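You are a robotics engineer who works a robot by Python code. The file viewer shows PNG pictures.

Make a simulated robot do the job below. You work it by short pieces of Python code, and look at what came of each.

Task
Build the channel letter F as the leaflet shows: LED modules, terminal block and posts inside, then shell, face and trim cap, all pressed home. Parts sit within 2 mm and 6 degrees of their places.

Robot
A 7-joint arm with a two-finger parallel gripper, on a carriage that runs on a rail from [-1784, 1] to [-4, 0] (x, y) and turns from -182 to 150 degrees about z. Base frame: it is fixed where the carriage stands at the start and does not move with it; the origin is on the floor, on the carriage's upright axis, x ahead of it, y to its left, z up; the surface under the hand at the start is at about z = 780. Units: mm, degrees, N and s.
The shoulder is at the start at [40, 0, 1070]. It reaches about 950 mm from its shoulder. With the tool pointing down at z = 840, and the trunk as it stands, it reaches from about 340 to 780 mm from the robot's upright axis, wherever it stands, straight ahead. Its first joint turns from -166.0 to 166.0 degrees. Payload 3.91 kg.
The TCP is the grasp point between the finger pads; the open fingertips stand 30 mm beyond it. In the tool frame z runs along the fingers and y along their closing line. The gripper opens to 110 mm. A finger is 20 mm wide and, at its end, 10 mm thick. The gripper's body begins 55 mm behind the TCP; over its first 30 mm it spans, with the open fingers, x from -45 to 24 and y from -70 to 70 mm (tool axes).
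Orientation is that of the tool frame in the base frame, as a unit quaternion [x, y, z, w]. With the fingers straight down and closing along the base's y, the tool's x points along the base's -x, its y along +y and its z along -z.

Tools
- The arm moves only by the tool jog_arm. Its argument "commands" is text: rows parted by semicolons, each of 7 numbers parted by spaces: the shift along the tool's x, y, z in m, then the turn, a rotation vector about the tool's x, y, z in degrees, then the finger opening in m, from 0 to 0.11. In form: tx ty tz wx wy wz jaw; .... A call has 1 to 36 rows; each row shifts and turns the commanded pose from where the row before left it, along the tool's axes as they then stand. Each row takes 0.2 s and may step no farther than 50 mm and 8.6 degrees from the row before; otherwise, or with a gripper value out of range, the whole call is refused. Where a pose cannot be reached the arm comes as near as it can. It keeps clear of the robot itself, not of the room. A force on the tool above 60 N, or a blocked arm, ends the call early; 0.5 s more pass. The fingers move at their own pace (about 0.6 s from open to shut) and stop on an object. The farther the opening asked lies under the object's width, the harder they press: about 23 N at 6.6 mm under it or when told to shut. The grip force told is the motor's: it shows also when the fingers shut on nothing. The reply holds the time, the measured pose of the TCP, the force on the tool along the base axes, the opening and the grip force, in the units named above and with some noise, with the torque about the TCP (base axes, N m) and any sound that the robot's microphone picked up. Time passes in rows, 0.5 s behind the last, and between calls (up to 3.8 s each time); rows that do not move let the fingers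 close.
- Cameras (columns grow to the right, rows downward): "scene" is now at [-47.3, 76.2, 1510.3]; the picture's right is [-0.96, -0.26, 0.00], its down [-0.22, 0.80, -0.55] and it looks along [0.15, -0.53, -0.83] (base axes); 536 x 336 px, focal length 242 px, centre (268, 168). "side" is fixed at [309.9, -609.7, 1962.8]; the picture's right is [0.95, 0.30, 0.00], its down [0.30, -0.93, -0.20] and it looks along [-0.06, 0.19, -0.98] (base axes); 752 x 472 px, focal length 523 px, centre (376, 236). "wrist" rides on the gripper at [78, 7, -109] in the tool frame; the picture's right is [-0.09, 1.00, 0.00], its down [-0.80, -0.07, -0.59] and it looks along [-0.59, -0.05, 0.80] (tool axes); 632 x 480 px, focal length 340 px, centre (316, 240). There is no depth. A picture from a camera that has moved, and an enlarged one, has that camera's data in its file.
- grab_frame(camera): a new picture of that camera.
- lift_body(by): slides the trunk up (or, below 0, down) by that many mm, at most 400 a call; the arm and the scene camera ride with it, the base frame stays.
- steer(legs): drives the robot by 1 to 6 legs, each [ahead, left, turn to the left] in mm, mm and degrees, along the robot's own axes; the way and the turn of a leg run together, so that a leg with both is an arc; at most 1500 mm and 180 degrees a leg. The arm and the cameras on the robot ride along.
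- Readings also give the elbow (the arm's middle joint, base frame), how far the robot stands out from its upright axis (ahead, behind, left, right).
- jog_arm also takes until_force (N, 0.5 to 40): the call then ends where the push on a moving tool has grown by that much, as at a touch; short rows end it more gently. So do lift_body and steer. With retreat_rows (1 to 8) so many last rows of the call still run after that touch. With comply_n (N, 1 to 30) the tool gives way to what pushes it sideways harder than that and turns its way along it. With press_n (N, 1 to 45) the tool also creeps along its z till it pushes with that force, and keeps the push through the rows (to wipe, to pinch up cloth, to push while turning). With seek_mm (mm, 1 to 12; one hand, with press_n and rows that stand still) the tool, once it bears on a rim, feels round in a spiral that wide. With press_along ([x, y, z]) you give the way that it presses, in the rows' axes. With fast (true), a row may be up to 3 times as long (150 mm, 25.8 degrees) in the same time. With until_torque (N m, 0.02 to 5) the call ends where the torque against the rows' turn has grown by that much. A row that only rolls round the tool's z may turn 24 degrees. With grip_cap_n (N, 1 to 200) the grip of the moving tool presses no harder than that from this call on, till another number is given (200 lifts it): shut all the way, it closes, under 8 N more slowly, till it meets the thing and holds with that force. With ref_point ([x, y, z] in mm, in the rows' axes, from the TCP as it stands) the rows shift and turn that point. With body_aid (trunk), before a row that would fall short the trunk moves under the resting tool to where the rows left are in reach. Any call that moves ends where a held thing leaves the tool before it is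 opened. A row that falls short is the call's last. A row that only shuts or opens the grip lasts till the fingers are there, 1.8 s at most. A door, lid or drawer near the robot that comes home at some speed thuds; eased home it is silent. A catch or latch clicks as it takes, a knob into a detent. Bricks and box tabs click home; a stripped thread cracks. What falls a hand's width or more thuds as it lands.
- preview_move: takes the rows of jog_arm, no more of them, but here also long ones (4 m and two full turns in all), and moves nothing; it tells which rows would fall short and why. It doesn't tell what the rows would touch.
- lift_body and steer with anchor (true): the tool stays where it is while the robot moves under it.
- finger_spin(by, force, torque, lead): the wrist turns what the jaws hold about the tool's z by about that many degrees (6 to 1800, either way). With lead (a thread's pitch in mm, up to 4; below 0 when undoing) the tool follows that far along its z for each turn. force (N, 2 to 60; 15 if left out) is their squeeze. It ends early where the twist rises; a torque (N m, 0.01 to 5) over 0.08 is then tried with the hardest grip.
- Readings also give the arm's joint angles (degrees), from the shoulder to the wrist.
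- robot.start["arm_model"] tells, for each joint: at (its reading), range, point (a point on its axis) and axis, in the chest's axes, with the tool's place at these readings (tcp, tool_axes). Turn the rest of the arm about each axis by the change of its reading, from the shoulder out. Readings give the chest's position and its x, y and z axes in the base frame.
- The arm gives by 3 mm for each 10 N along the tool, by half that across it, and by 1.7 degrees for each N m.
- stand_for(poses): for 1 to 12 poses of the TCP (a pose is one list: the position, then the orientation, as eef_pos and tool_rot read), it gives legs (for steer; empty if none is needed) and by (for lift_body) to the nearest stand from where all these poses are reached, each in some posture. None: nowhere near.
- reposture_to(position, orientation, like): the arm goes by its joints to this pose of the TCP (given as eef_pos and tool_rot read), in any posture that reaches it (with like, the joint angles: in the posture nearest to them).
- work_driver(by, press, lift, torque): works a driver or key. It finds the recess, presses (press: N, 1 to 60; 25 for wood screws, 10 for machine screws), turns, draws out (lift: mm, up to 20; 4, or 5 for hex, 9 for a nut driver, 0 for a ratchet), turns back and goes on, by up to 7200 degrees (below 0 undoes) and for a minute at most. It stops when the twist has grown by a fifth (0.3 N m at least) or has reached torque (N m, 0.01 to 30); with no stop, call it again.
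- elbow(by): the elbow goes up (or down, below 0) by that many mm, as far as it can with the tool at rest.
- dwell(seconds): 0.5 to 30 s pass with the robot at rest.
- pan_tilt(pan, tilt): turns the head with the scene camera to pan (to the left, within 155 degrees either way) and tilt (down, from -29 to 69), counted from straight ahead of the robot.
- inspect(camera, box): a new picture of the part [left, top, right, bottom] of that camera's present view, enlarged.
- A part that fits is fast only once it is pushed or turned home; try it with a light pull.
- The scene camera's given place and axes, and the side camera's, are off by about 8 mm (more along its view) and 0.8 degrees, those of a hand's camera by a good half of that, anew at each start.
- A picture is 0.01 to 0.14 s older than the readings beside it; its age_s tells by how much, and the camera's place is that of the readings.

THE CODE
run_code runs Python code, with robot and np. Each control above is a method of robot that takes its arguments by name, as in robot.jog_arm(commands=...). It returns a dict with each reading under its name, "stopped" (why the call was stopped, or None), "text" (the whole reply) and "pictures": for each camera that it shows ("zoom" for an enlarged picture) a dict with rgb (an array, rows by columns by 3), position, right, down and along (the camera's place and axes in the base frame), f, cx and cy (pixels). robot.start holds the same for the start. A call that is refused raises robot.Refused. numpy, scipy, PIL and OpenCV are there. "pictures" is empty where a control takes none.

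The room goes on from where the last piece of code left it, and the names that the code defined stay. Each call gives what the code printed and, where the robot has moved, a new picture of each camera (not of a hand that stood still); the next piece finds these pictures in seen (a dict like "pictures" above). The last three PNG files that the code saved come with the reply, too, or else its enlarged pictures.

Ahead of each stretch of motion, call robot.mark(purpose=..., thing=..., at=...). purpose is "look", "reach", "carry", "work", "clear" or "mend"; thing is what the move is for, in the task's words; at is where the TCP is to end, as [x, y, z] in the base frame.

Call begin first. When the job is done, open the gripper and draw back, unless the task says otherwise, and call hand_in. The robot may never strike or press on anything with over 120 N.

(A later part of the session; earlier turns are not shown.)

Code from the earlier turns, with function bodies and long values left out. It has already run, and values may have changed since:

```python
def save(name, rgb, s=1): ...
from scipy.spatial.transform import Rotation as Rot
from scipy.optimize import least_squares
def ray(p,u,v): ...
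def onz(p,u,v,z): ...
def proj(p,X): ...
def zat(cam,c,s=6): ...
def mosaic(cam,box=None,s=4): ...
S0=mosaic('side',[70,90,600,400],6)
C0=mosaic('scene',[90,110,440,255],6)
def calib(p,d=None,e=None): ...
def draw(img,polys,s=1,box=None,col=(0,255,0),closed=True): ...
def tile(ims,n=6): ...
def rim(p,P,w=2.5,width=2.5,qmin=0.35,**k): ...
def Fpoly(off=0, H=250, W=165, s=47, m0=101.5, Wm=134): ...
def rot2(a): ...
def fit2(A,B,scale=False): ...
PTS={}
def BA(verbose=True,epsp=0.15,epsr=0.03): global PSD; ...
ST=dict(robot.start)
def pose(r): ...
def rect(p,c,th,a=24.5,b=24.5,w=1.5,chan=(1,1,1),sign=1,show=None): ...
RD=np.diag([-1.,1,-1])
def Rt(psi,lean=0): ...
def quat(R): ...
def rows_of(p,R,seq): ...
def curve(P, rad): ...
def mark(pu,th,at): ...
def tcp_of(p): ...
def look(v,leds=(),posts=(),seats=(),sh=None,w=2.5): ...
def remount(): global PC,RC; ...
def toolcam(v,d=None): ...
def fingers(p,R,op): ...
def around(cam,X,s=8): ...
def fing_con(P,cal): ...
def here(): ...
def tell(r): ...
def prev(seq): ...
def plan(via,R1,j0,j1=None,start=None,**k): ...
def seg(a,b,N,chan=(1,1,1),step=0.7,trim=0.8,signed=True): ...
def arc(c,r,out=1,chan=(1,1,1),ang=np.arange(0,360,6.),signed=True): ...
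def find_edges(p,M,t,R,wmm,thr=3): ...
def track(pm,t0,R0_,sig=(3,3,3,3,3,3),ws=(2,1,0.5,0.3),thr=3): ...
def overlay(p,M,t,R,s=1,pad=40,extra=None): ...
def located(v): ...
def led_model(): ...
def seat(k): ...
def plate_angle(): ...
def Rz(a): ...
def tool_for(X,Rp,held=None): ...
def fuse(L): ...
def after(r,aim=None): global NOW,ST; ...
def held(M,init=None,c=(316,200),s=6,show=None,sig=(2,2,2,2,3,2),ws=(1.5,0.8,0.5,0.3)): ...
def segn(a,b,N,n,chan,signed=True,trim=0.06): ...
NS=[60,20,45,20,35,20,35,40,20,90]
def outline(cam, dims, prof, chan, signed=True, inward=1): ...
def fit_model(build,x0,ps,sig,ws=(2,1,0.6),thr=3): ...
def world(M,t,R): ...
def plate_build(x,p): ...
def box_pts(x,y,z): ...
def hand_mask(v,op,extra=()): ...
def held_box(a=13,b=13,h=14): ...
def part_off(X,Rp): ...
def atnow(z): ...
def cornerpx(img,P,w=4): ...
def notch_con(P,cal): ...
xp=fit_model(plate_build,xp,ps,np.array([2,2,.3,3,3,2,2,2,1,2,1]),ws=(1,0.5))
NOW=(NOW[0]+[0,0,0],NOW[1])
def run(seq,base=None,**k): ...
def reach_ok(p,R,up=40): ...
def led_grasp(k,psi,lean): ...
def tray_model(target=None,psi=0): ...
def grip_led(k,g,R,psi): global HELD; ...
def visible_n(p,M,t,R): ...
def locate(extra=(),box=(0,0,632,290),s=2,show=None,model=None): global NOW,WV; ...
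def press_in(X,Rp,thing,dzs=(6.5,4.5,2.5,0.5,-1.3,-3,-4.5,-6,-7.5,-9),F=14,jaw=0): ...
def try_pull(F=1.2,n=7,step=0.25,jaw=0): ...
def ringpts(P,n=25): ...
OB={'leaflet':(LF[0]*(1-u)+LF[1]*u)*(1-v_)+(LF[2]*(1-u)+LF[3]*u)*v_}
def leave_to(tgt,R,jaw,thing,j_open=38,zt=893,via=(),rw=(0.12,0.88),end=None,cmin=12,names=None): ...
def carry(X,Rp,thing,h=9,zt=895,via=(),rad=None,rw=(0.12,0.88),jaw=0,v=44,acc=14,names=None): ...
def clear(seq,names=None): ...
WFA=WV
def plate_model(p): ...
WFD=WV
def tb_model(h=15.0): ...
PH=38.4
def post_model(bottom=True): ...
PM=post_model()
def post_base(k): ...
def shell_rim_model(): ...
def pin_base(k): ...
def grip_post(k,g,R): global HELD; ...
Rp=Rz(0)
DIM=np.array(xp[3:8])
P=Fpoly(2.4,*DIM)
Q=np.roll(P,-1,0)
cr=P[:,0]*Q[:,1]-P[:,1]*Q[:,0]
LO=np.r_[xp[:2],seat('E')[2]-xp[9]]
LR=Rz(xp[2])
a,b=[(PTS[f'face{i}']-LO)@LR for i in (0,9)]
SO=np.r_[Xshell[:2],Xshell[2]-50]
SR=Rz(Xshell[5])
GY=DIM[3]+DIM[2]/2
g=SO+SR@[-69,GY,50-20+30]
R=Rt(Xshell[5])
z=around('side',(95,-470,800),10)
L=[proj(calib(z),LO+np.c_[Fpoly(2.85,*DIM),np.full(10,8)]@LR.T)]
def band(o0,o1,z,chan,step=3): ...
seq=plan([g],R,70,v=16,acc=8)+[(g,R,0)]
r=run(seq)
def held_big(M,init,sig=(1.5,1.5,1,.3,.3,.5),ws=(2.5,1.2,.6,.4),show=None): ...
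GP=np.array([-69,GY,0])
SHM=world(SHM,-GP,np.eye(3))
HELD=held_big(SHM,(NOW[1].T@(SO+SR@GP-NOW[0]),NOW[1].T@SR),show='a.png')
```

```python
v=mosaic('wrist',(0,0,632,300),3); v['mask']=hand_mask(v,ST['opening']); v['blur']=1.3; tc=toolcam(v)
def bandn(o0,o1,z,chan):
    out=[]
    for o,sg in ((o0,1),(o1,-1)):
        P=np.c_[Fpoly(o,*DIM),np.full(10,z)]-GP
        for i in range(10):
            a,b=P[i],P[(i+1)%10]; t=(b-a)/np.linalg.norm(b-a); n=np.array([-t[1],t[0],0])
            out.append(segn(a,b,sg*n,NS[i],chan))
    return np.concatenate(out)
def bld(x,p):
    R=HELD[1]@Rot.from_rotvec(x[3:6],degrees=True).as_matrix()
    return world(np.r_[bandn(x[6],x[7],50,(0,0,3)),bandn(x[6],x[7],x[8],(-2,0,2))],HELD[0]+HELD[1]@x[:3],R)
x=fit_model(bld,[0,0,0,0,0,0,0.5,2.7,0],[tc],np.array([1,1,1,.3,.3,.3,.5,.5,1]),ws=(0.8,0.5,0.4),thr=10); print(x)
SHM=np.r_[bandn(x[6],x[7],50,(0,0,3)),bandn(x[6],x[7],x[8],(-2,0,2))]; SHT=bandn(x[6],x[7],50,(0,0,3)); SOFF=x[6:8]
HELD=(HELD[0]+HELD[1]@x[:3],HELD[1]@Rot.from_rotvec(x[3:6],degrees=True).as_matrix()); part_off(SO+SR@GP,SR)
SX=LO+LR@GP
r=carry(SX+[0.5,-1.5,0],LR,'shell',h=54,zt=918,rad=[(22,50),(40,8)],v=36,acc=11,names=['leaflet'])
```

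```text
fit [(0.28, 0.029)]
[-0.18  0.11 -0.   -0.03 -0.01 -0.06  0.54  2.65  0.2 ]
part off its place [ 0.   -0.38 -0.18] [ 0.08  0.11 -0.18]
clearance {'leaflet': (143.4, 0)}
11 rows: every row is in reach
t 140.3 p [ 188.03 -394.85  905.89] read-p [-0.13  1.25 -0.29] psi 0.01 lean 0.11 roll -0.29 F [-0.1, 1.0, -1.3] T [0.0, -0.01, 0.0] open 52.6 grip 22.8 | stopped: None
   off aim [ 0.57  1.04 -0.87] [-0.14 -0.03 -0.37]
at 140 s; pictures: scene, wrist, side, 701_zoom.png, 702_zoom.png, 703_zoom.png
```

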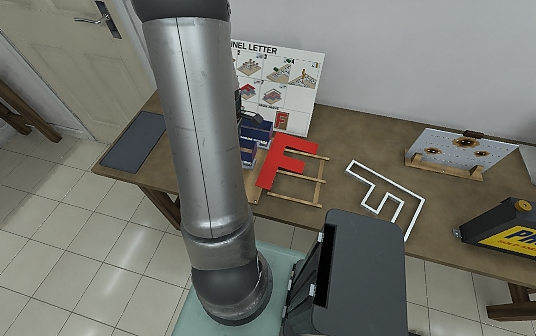

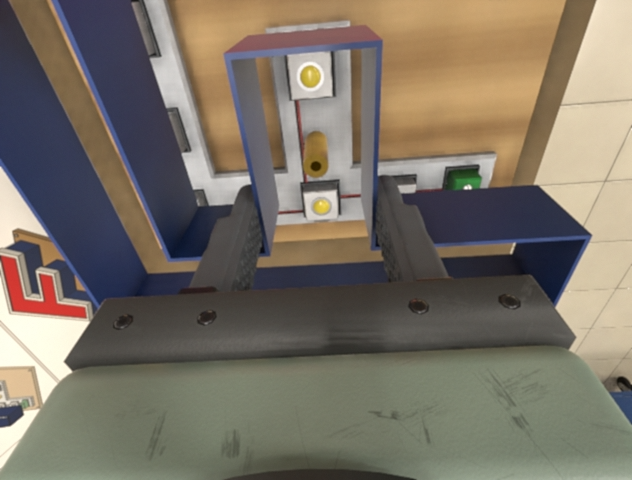

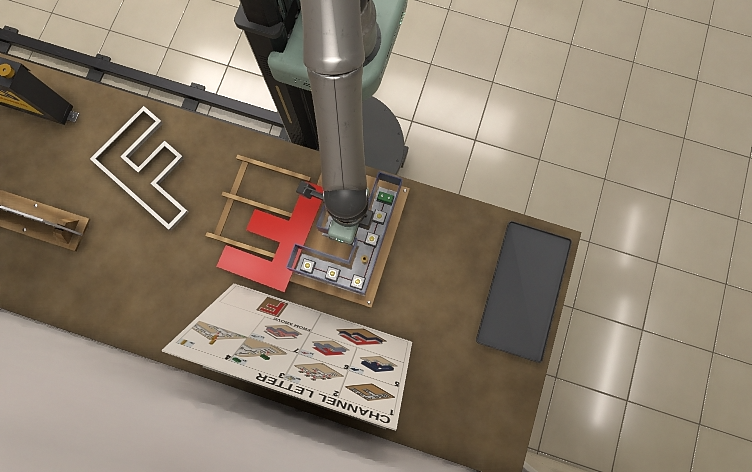

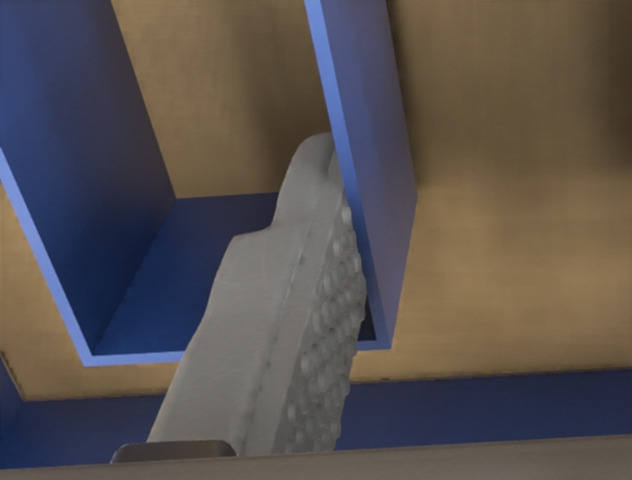

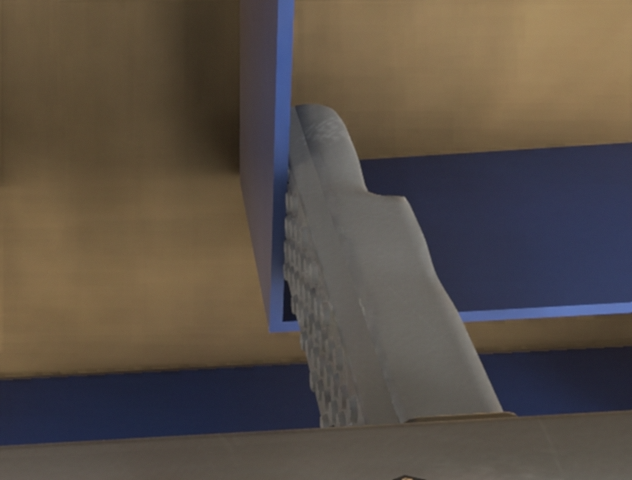

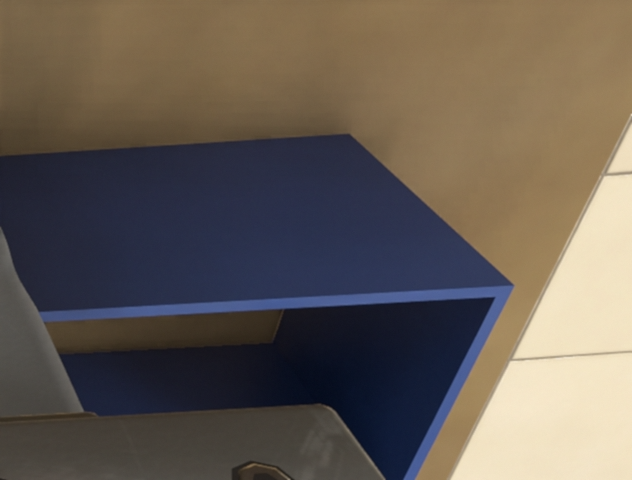

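```python
def walls(o0,o1,z0,z1):
    A,B=Fpoly(o0,*DIM),Fpoly(o1,*DIM); out=[]
    for i in range(10):
        j=(i+1)%10; out.append((np.array([np.r_[q,z] for q in (A[i],A[j],B[i],B[j]) for z in (z0,z1)])-GP)@HELD[1].T+HELD[0])
    return out
def side_check(M,X,Rp,sig=(2,2,.05,.05,.05,.5),show=None,pose_=None,scene=False,ws=(2.5,1.2,.7,.5)):
    t,R=pose_ or (NOW[0]+NOW[1]@HELD[0],NOW[1]@HELD[1]); pm=[]
    for cam in ['side']+['scene']*scene:
        p=dict(robot.grab_frame(camera=cam)['pictures'][cam],cam=cam); uv=proj(calib(p),M[:,:3]@R.T+t)
        pm.append((calib(mosaic(cam,np.r_[uv.min(0)-5,uv.max(0)+5],6)),M))
    t,R,x,q=track(pm,t,R,sig=sig,ws=ws,thr=8); print('side camera: off',t-X,Rot.from_matrix(R@Rp.T).as_rotvec(degrees=True),q)
    if show: save(show,tile([overlay(p,M,t,R,1.3,25) for p,M in pm],2))
    return t,R
HELD=held_big(SHM,HELD,sig=(.5,.5,.3,.2,.5,.3),ws=(1,.6,.4))
locate(walls(-.5,3.6,-.5,50),show='a.png'); part_off(SX,LR)
side_check(SHT,SX,LR)
tgt,R=tool_for(SX+[0.6,0,12],LR)
r=run(plan([tgt],R,0,v=14,acc=6,rw=(0,0.4)))
locate(walls(-.5,3.6,-.5,50),show='a.png'); part_off(SX,LR)
side_check(SHT,SX,LR,show='b.png')
```

```text
held [ 0.39  0.19 60.26] change [-0.09  0.01  0.    0.01  0.08 -0.02] quality 0.30 0.075
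located [ 188.34 -392.72  904.92] shift [ 0.29  2.02 -0.96] [-0.2   0.03 -0.18] quality 0.71 0.062 [0.31, 0.18, 0.19, 0.14, 0.32, 0.33]
part off its place [ 0.99  0.88 52.6 ] [-0.26  0.1  -0.38]
side camera: off [ 0.33  0.6  52.61] [-0.24  0.1  -0.24] (0.51, 0.025)
t 141.8 p [ 187.25 -396.48  865.34] read-p [-0.65 -0.32  0.66] psi 0.42 lean 0.20 roll -0.23 F [0.3, -0.3, -1.7] T [0.02, 0.01, -0.02] open 52.6 grip 23.0 | stopped: None
   off aim [-0.6  -2.6   1.02] [ 0.   -0.03  0.2 ]
located [ 188.13 -395.34  865.6 ] shift [0.79 1.18 0.26] [0.07 0.14 0.01] quality 0.60 0.085 [0.27, 0.27, 0.15, 0.16, 0.27, 0.26]
part off its place [ 0.77 -1.39 13.28] [0.07 0.11 0.2 ]
side camera: off [ 0.56 -1.42 13.29] [0.08 0.1  0.26] (0.67, 0.005)
at 142 s; pictures: scene, wrist, side, a.png, b.png
```

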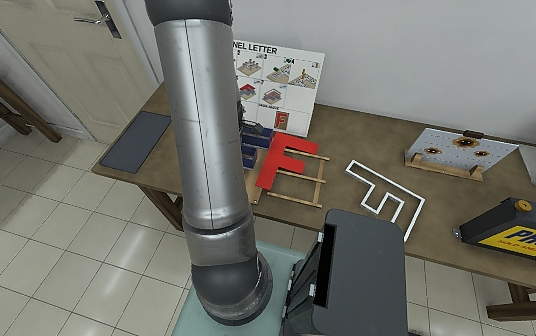

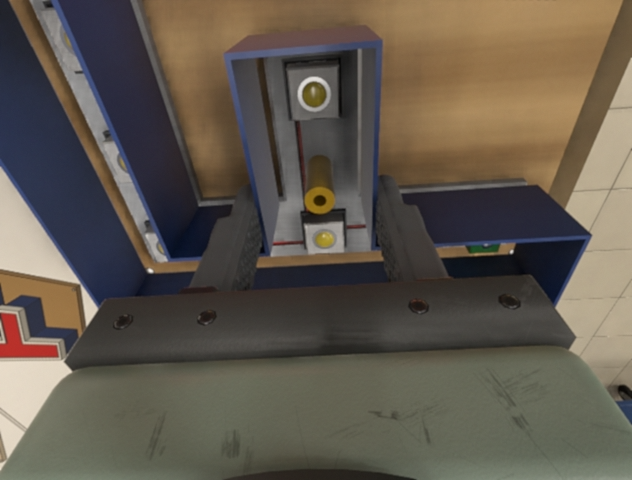

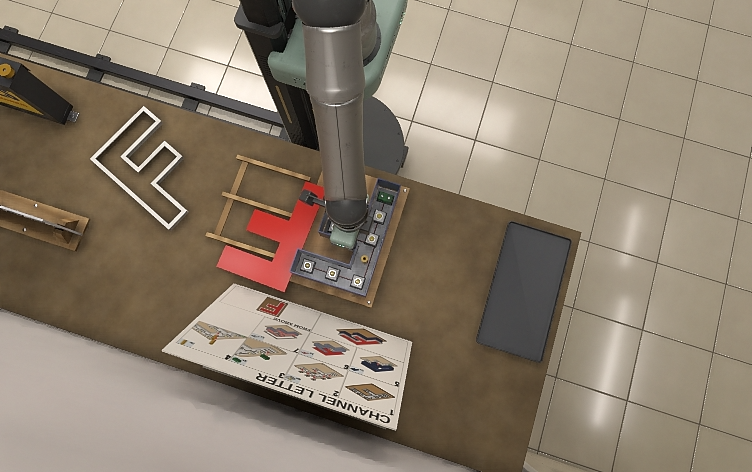

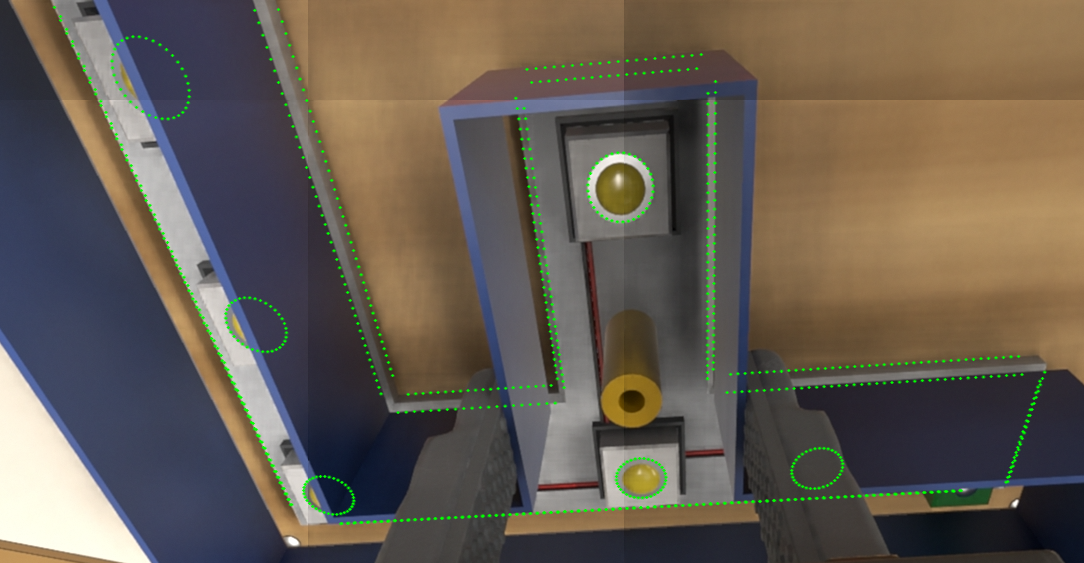

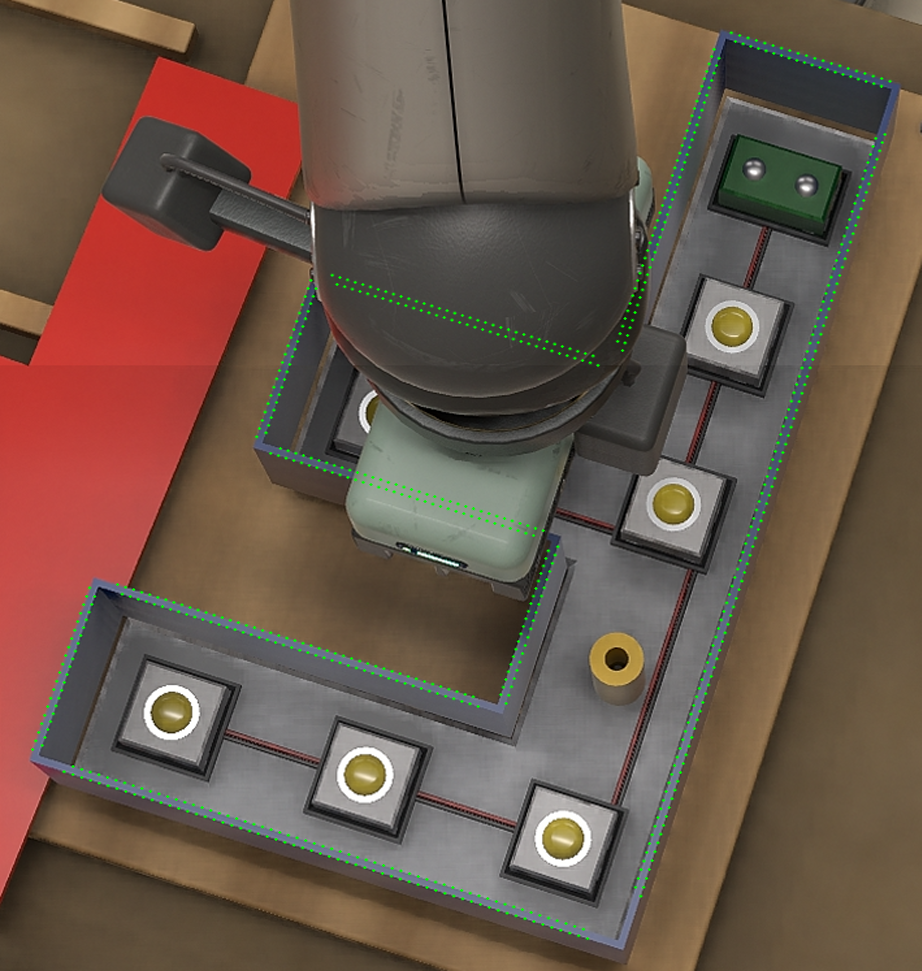

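```python
tgt,R=tool_for(SX+[0.6,0,0],LR); mark('carry','shell',tgt)
r=run([(tgt+[dx,0,dz],R,0) for dx,dz in ((.1,11.5),(.1,9.7),(.1,8),(0,6.3),(-.2,4.6),(-.3,3),(-.3,1.5),(-.3,0),(-.3,-1.5))],until_force=4)
t,Rr=side_check(SHT,SX,LR,sig=(2,2,2,.3,.3,.5),scene=True,show='b.png'); part_off(SX,LR)
```

```text
t 144.1 p [ 187.01 -395.3   851.87] read-p [-0.11  0.3   0.23] psi 0.41 lean 0.16 roll -0.23 F [-0.1, -0.4, -5.7] T [-0.44, -0.11, 0.04] open 52.6 grip 22.9 | stopped: stopped in row 9: the force on the tool changed by as much as was asked; the commanded pose now lies on the row's line, as far along as the tool got
   > heard: snap
   > stopped in row 9: the force on the tool changed by as much as was asked; the commanded pose now lies on the row's line, as far along as the tool got
   off aim [-0.54 -1.42  1.06] [-0.01  0.02  0.19]
side camera: off [-0.06 -0.1   0.  ] [-0.01  0.01  0.21] (0.49, 0.006)
part off its place [-0.26 -1.43 -0.44] [-0.01  0.02  0.19]
at 144 s; pictures: scene, wrist, side, b.png
```

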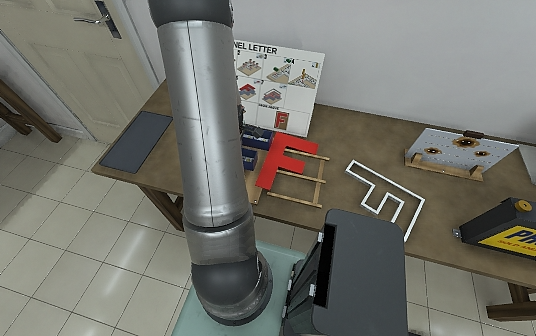

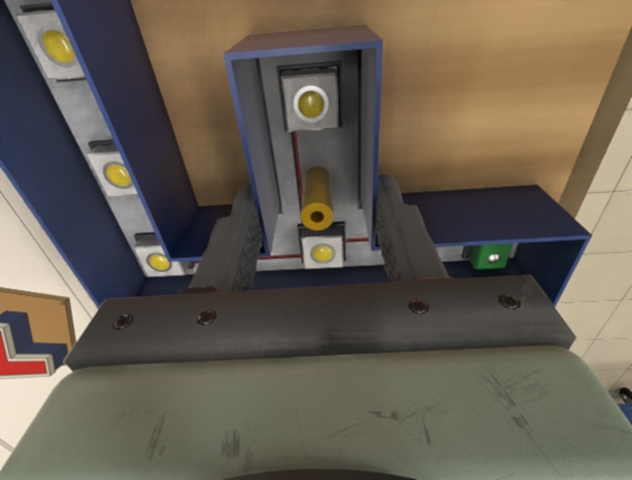

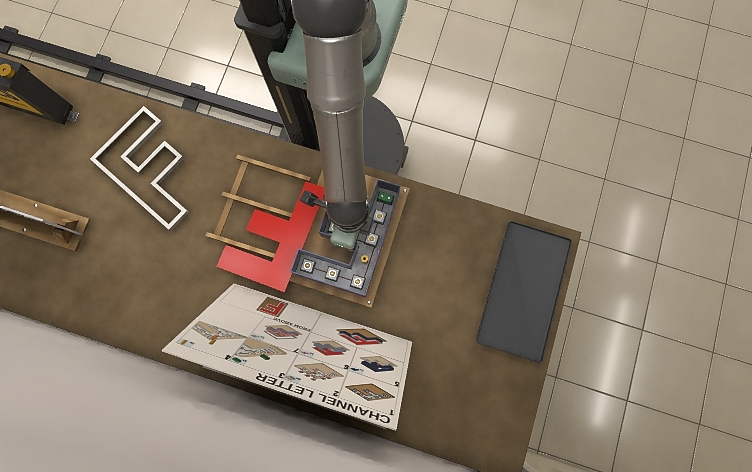

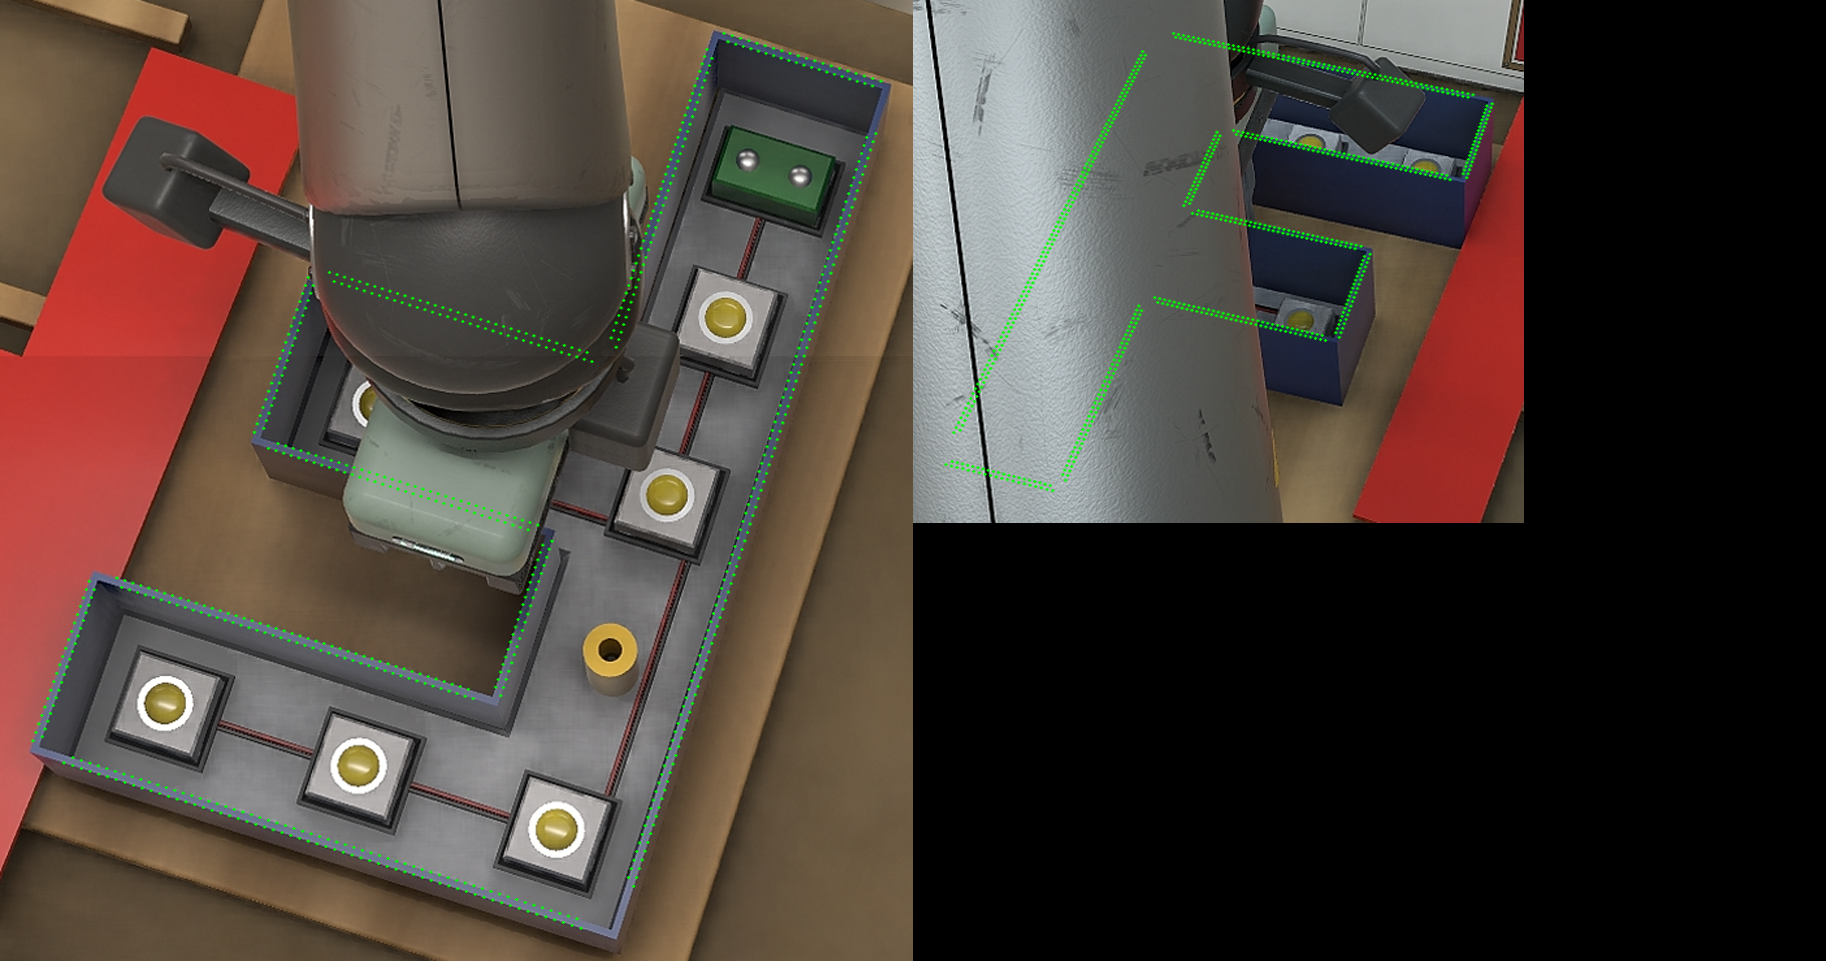

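```python
NOW=tool_for(t,Rr); p,R=NOW; mark('work','shell',p)
r=run([(p+[0,0,dz],R,0) for dz in (-2.5,-5,-7,-9,-11)],until_force=18)
assert 'pop' not in r['text']
t,Rr=side_check(SHT,SX,LR,sig=(2,2,2,.3,.3,.5),scene=True); NOW=tool_for(t,Rr)
sp=ringpts(LO+np.c_[Fpoly(2.6,*DIM),np.full(10,50)]@LR.T,40); OB={'leaflet':OB['leaflet'],'letter':np.concatenate([sp-[0,0,d] for d in (0,15,30,45)])}
FR=Rz(Xface[5])@Rot.from_euler('xy',Xface[3:5],degrees=True).as_matrix(); FX=Xface[:3]+FR@GP
R=FR@RD; g=FX+FR@[2,0,30-2.7]; print(FX,g)
r=leave_to(g+FR@[0,0,20],R,64,'face',j_open=68,end=g,zt=900,cmin=5)
```

```text
t 145.6 p [ 186.93 -395.31  851.89] read-p [-0.13  0.31  0.21] psi 0.41 lean 0.17 roll -0.15 F [0.2, -1.3, 1.2] T [0.72, 0.22, -0.05] open 52.6 grip 23.2 | stopped: stopped in row 5: the force on the tool changed by as much as was asked; the commanded pose now lies on the row's line, as far along as the tool got
   > stopped in row 5: the force on the tool changed by as much as was asked; the commanded pose now lies on the row's line, as far along as the tool got
   off aim [-0.26 -1.35 10.57] [ 0.08 -0.01 -0.02]
side camera: off [-0.08 -0.08 -0.03] [0.   0.05 0.21] (0.49, 0.005)
[  18.7  -434.46  794.1 ] [  18.39 -434.48  821.47]
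clearance {'leaflet': (106.8, 9), 'letter': (4.8, 0)}
Traceback (most recent call last):
  File "code74", line 9, in <module>
    r=leave_to(g+FR@[0,0,20],R,64,'face',j_open=68,end=g,zt=900,cmin=5)
  File "code49", line 8, in leave_to
    assert clear(seq,names)>cmin and prev(seq)
           ^^^^^^^^^^^^^^^^^^^^^^^^^^^^^^^^^^^
AssertionError
at 146 s; pictures: scene, wrist, side, 748_zoom.png, 750_zoom.png, 751_zoom.png
```

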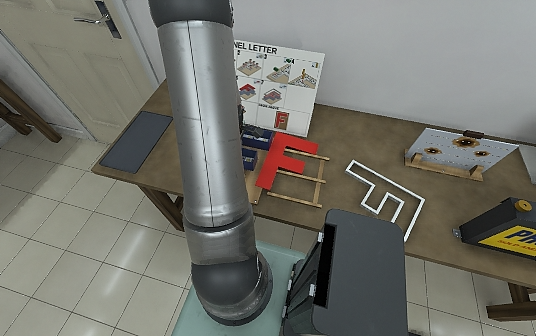

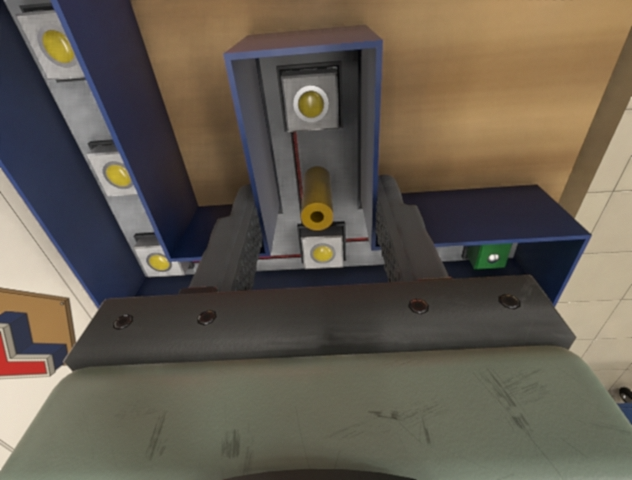

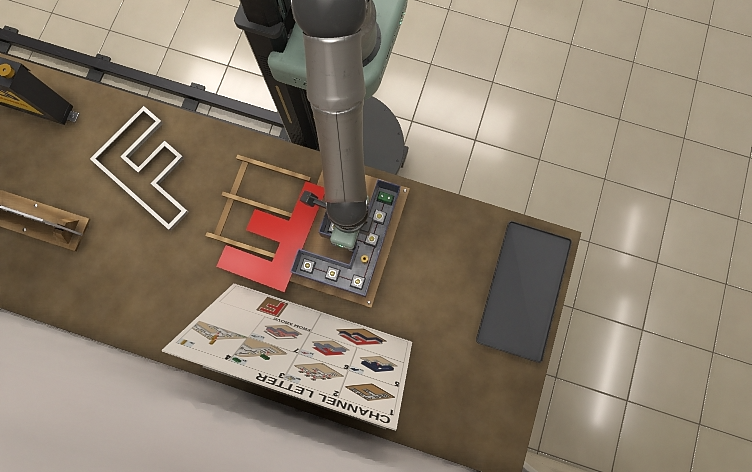

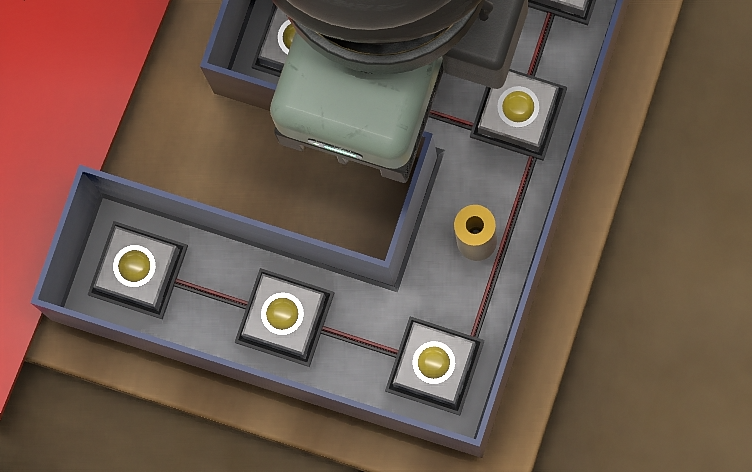

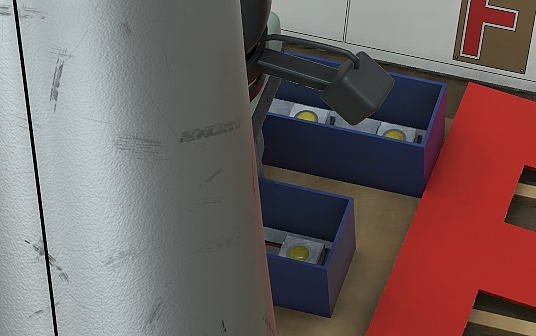

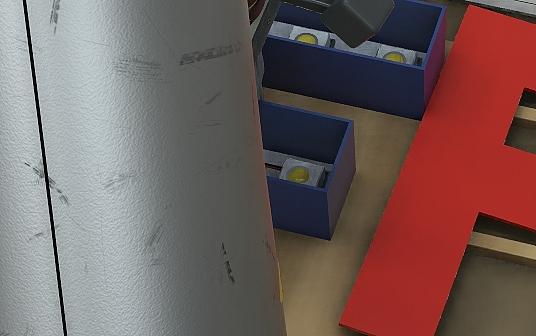

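```python
SHP=(t,Rr)
r=leave_to(g+FR@[0,0,20],R,64,'face',j_open=68,end=g,zt=905,cmin=3)
RED=(2,-2,-1)
def face_sil(cam): return world(outline(cam+GP,DIM,[(2.45,0),(2.45,-3)],RED),-GP,np.eye(3))
fm=lambda p:world(face_sil(FR.T@(p['position']-FX)),FX,FR)
FX,FR=side_check(face_sil(FR.T@(S0['position']-FX)),FX,FR,sig=(1,1,.1,.05,.05,.3),pose_=(FX,FR))
q=locate(model=lambda p:np.r_[fm(p),world(SHT,*SHP)],s=3,show='a.png'); print((NOW[0]-g)@FR,r['joint angles']); WF=WV
```

```text
clearance {'leaflet': (106.8, 9), 'letter': (4.8, 0)}
10 rows: every row is in reach
t 148.1 p [  16.55 -435.03  841.  ] read-p [-0.55 -0.67 -0.3 ] psi -2.73 lean 4.96 roll 0.19 F [-0.7, 0.0, -0.2] T [-0.02, -0.02, 0.02] open 64.6 grip 0.2 | stopped: None
   off aim [-0.31 -1.21 -0.79] [ 0.19 -0.26  0.23]
side camera: off [-0.34 -0.26 -0.01] [ 0.   -0.    0.08] (0.41, 0.131)
located [  16.36 -433.83  840.55] shift [-0.07  1.33 -0.45] [ 0.2  -0.18  0.24] quality 0.94 0.034 [0.19, 0.19, 0.04, 0.04, 0.18, 0.19]
[-0.44  0.59 19.18] [98.2, 35.8, 3.3, 119.7, 7.3, 25.2, -99.5]
at 148 s; pictures: scene, wrist, side, a.png
```

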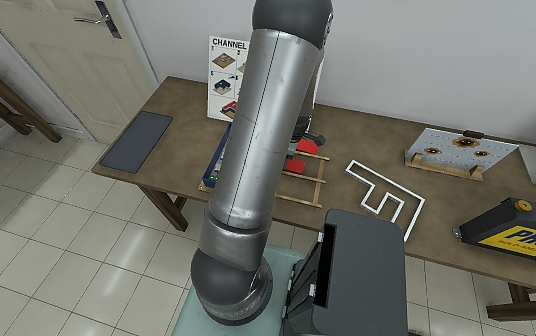

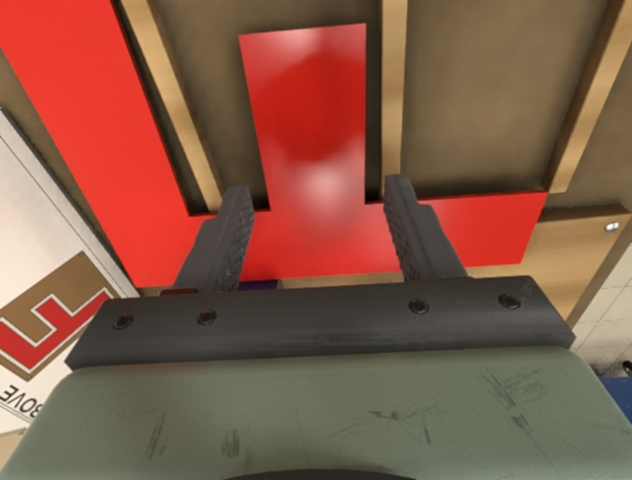

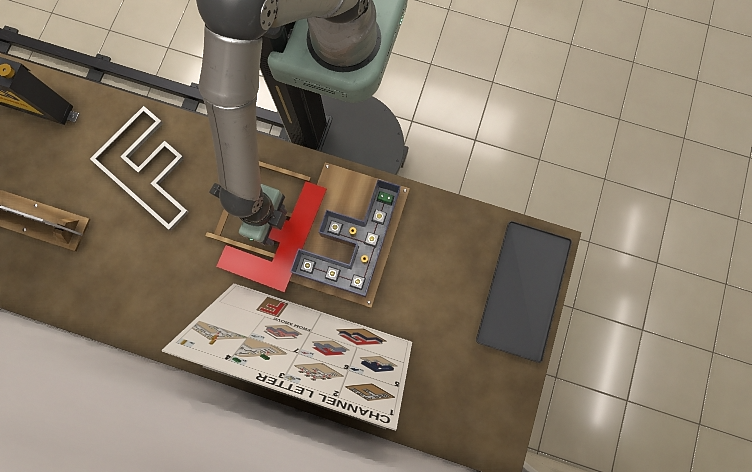

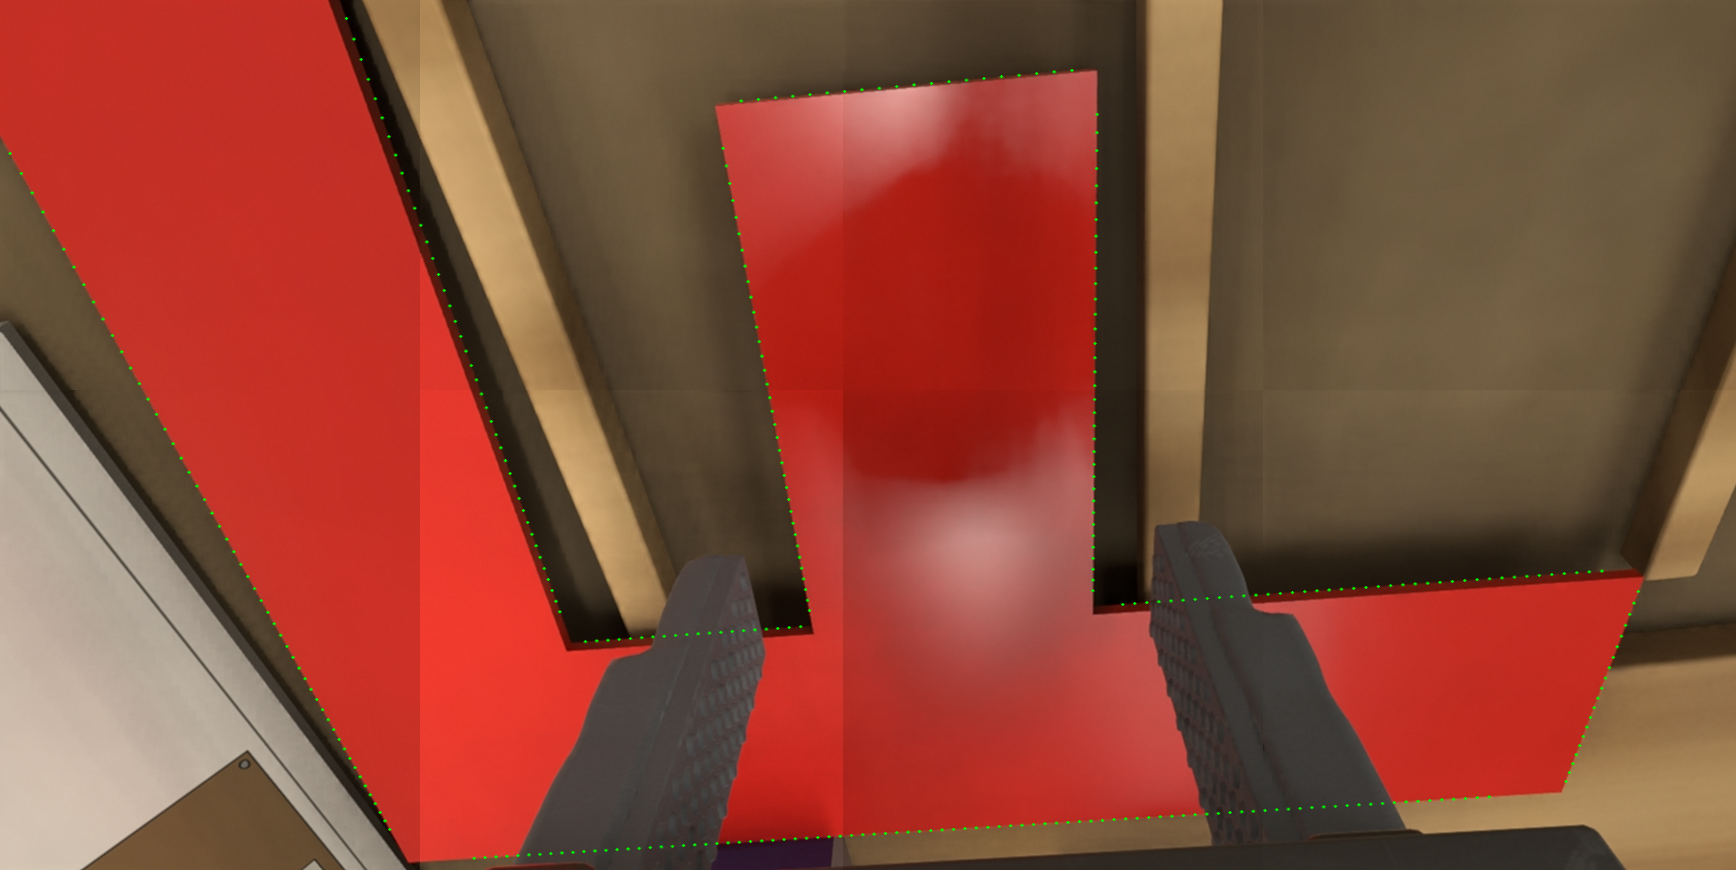

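```python
def face_m(cam,off=2.45,th=3.0): return world(np.r_[outline(cam+GP,DIM,[(off,0),(off,-th)],RED),outline(cam+GP,DIM,[(off,0)],(3,-1,-1))],-GP,np.eye(3))
def bld(x,p):
    t=FX+FR@x[:3]; R=FR@Rot.from_rotvec(x[3:6],degrees=True).as_matrix()
    return world(face_m(R.T@(p['position']-t),x[6],x[7]),t,R)
x=fit_model(bld,[0,0,0,0,0,0,2.45,3],[calib(v) for v in (S0,C0,WFA,WFD)],np.array([1,1,1,.3,.3,.3,.5,1]),ws=(1,0.6,0.4),thr=8); print(x)
FX=FX+FR@x[:3]; FR=FR@Rot.from_rotvec(x[3:6],degrees=True).as_matrix(); FOFF,FTH=x[6:8]; print(FX,Rot.from_matrix(FR).as_euler('xyz',degrees=True))
print('corner heights',(FX+(np.c_[Fpoly(0,*DIM),np.zeros(10)]-GP)@FR.T)[:,2])
fm=lambda p:world(face_m(FR.T@(p['position']-FX),FOFF,FTH),FX,FR)
q=locate(model=fm,s=3); WF=WV
def bar(x,p):
    return np.r_[segn((-40,x[0],x[2]),(5,x[0]+x[3],x[2]),(0,1,0),40,(1,1,1)),segn((-40,x[1],x[2]),(5,x[1]+x[3],x[2]),(0,-1,0),40,(1,1,1))]
for uv in (((1147,300),(1208,300)),((483,300),(543,300))):
    y0,y1=[onz(calib(WF),*u,790)[1] for u in uv]
    print('bar',fit_model(bar,[y0,y1,790,0],[calib(v) for v in (S0,C0,WF)],np.array([2,2,3,1.]),ws=(1.5,1,.6),thr=8))
save('a.png',np.clip(zat('wrist',(530,185),8)['rgb']*1.8,0,255),1.3)
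```

```text
fit [(0.85, 0.01), (0.9, 0.016), (0.48, 0.112), (0.16, 0.246)]
[ 0.35  0.31 -0.04 -0.12  0.09 -0.07  2.49  2.21]
[  18.72 -434.43  794.08] [-0.03 -4.74 -2.85]
corner heights [799.86 786.23 786.2  795.87 795.84 788.66 788.63 795.81 795.75 799.72]
located [  16.81 -433.42  840.56] shift [0.4  0.33 0.01] [-0.12  0.09 -0.07] quality 0.82 0.046 [0.5, 0.5, 0.5, 0.5, 0.5, 0.5]
fit [(1.0, 0.018), (1.0, 0.004), (1.0, 0.031)]
bar [-398.14 -388.45  789.7    -0.05]
fit [(1.0, 0.073), (1.0, 0.004), (1.0, 0.027)]
bar [-498.97 -489.23  789.75   -0.1 ]
at 148 s; pictures: a.png
```

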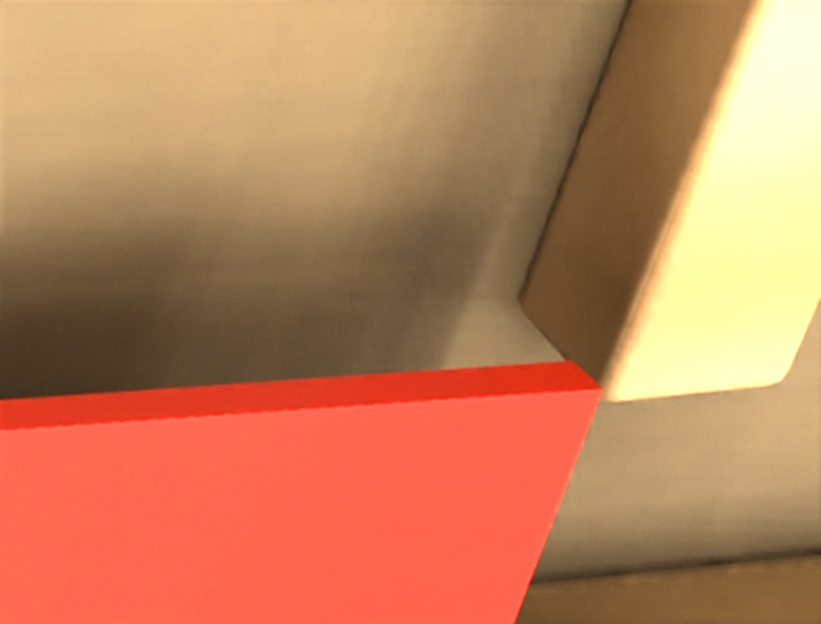

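```python
z=zat('wrist',(530,185),8); z['cam']='wrist'; p=atnow(z)
def onface(uv,d):
    o,dd=ray(p,uv[0]/1.3,uv[1]/1.3); o=(o-FX)@FR; dd=dd@FR; return o+dd*(-d-o[2])/dd[2]
print(onface((601,388),0),[onface((572,361),d) for d in (2.2,3)]); FTH=3.0
R=FR@RD; g=FX+FR@[2.5,0,30.25-2.8]
r=run(plan([g+FR@[0,0,1.2]],R,64,61,v=9,acc=5))
locate(model=fm); print((NOW[0]-g)@FR,Rot.from_matrix(FR.T@NOW[1]@RD).as_rotvec(degrees=True))
```

```text
[ 18.64 127.23   0.  ] [array([ 18.2 , 126.75,  -2.2 ]), array([ 18.68, 127.33,  -3.  ])]
t 149.2 p [  18.97 -434.79  822.88] read-p [ 0.03 -0.61  0.42] psi -3.02 lean 4.70 roll -0.19 F [0.3, -0.5, 0.7] T [0.01, -0.02, -0.02] open 61.7 grip 0.1 | stopped: None
   off aim [ 0.25 -0.74  0.09] [-0.31  0.1  -0.34]
located [  18.83 -433.3   822.93] shift [-0.15  1.38  0.05] [-0.18  0.   -0.11] quality 0.95 0.037 [0.53, 0.53, 0.17, 0.17, 0.53, 0.53]
[-0.07  1.12  1.3 ] [-0.36  0.03 -0.25]
at 149 s; pictures: scene, wrist, side, 783_zoom.png, 784_zoom.png, 785_zoom.png
```

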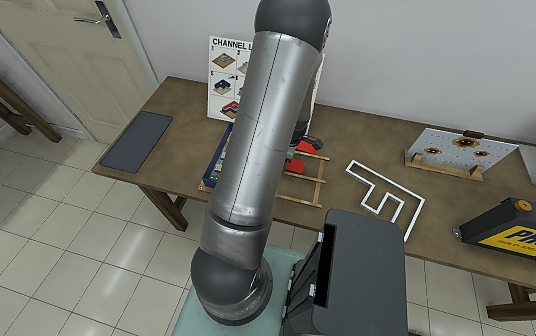

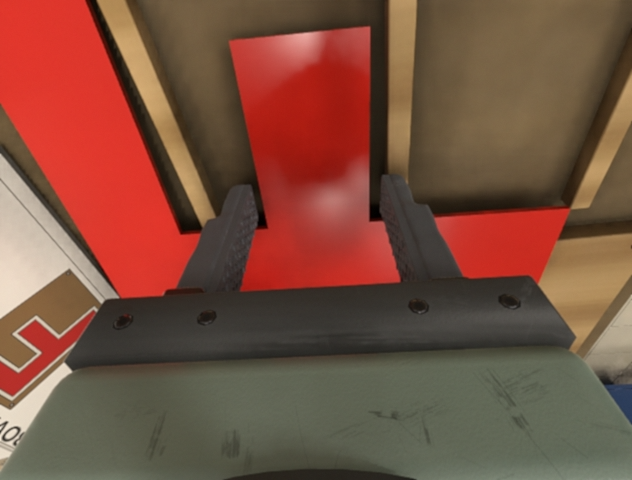

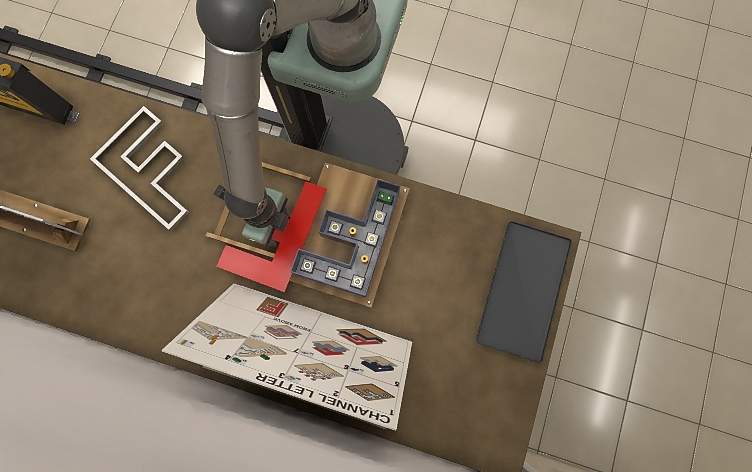

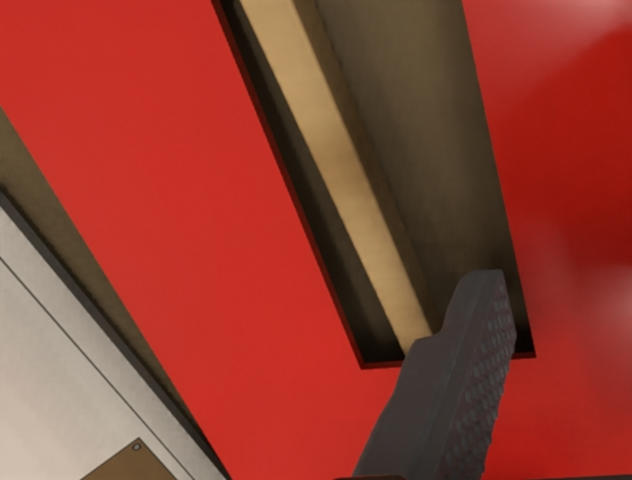

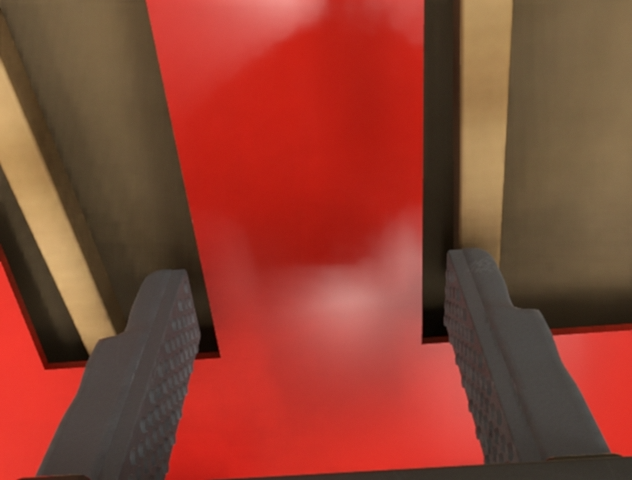

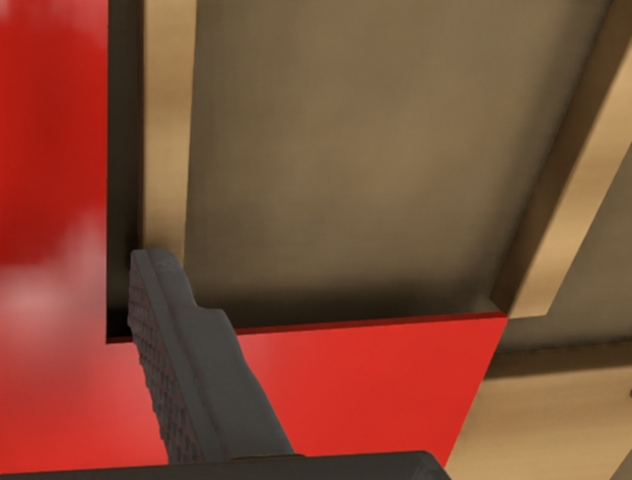

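```python
r=run([(g,R,61),(g,R,61),(g,R,0)])
FM=face_m(RD.T@(toolcam('W1')['position']-[0,0,27.5]),FOFF,3.0)
HELD=held_big(FM,(NOW[1].T@(FX-NOW[0])*[1,0,1],NOW[1].T@FR),sig=(1.5,1,1.5,.5,.5,.5),show='a.png')
print(Rot.from_matrix(RD.T@HELD[1]).as_rotvec(degrees=True)); part_off(FX,FR)
```

```text
t 150.6 p [  19.53 -437.09  821.5 ] read-p [-0.43 -0.21  0.1 ] psi -2.89 lean 4.59 roll 0.04 F [-0.1, 0.4, -0.7] T [0.0, 0.02, -0.02] open 52.1 grip 22.9 | stopped: None
   > mean force: [-0.12, 0.22, -0.19]
   off aim [ 0.59 -2.66 -0.15] [ 0.08  0.15 -0.04]
held [ 2.72 -0.   27.59] change [ 0.41 -0.   -0.33  0.   -0.03 -0.12] quality 0.97 0.039
[-0.07 -0.19 -0.07]
part off its place [ 0.3  -2.61 -0.3 ] [ 0.01 -0.03 -0.11]
at 151 s; pictures: scene, wrist, side, a.png
```

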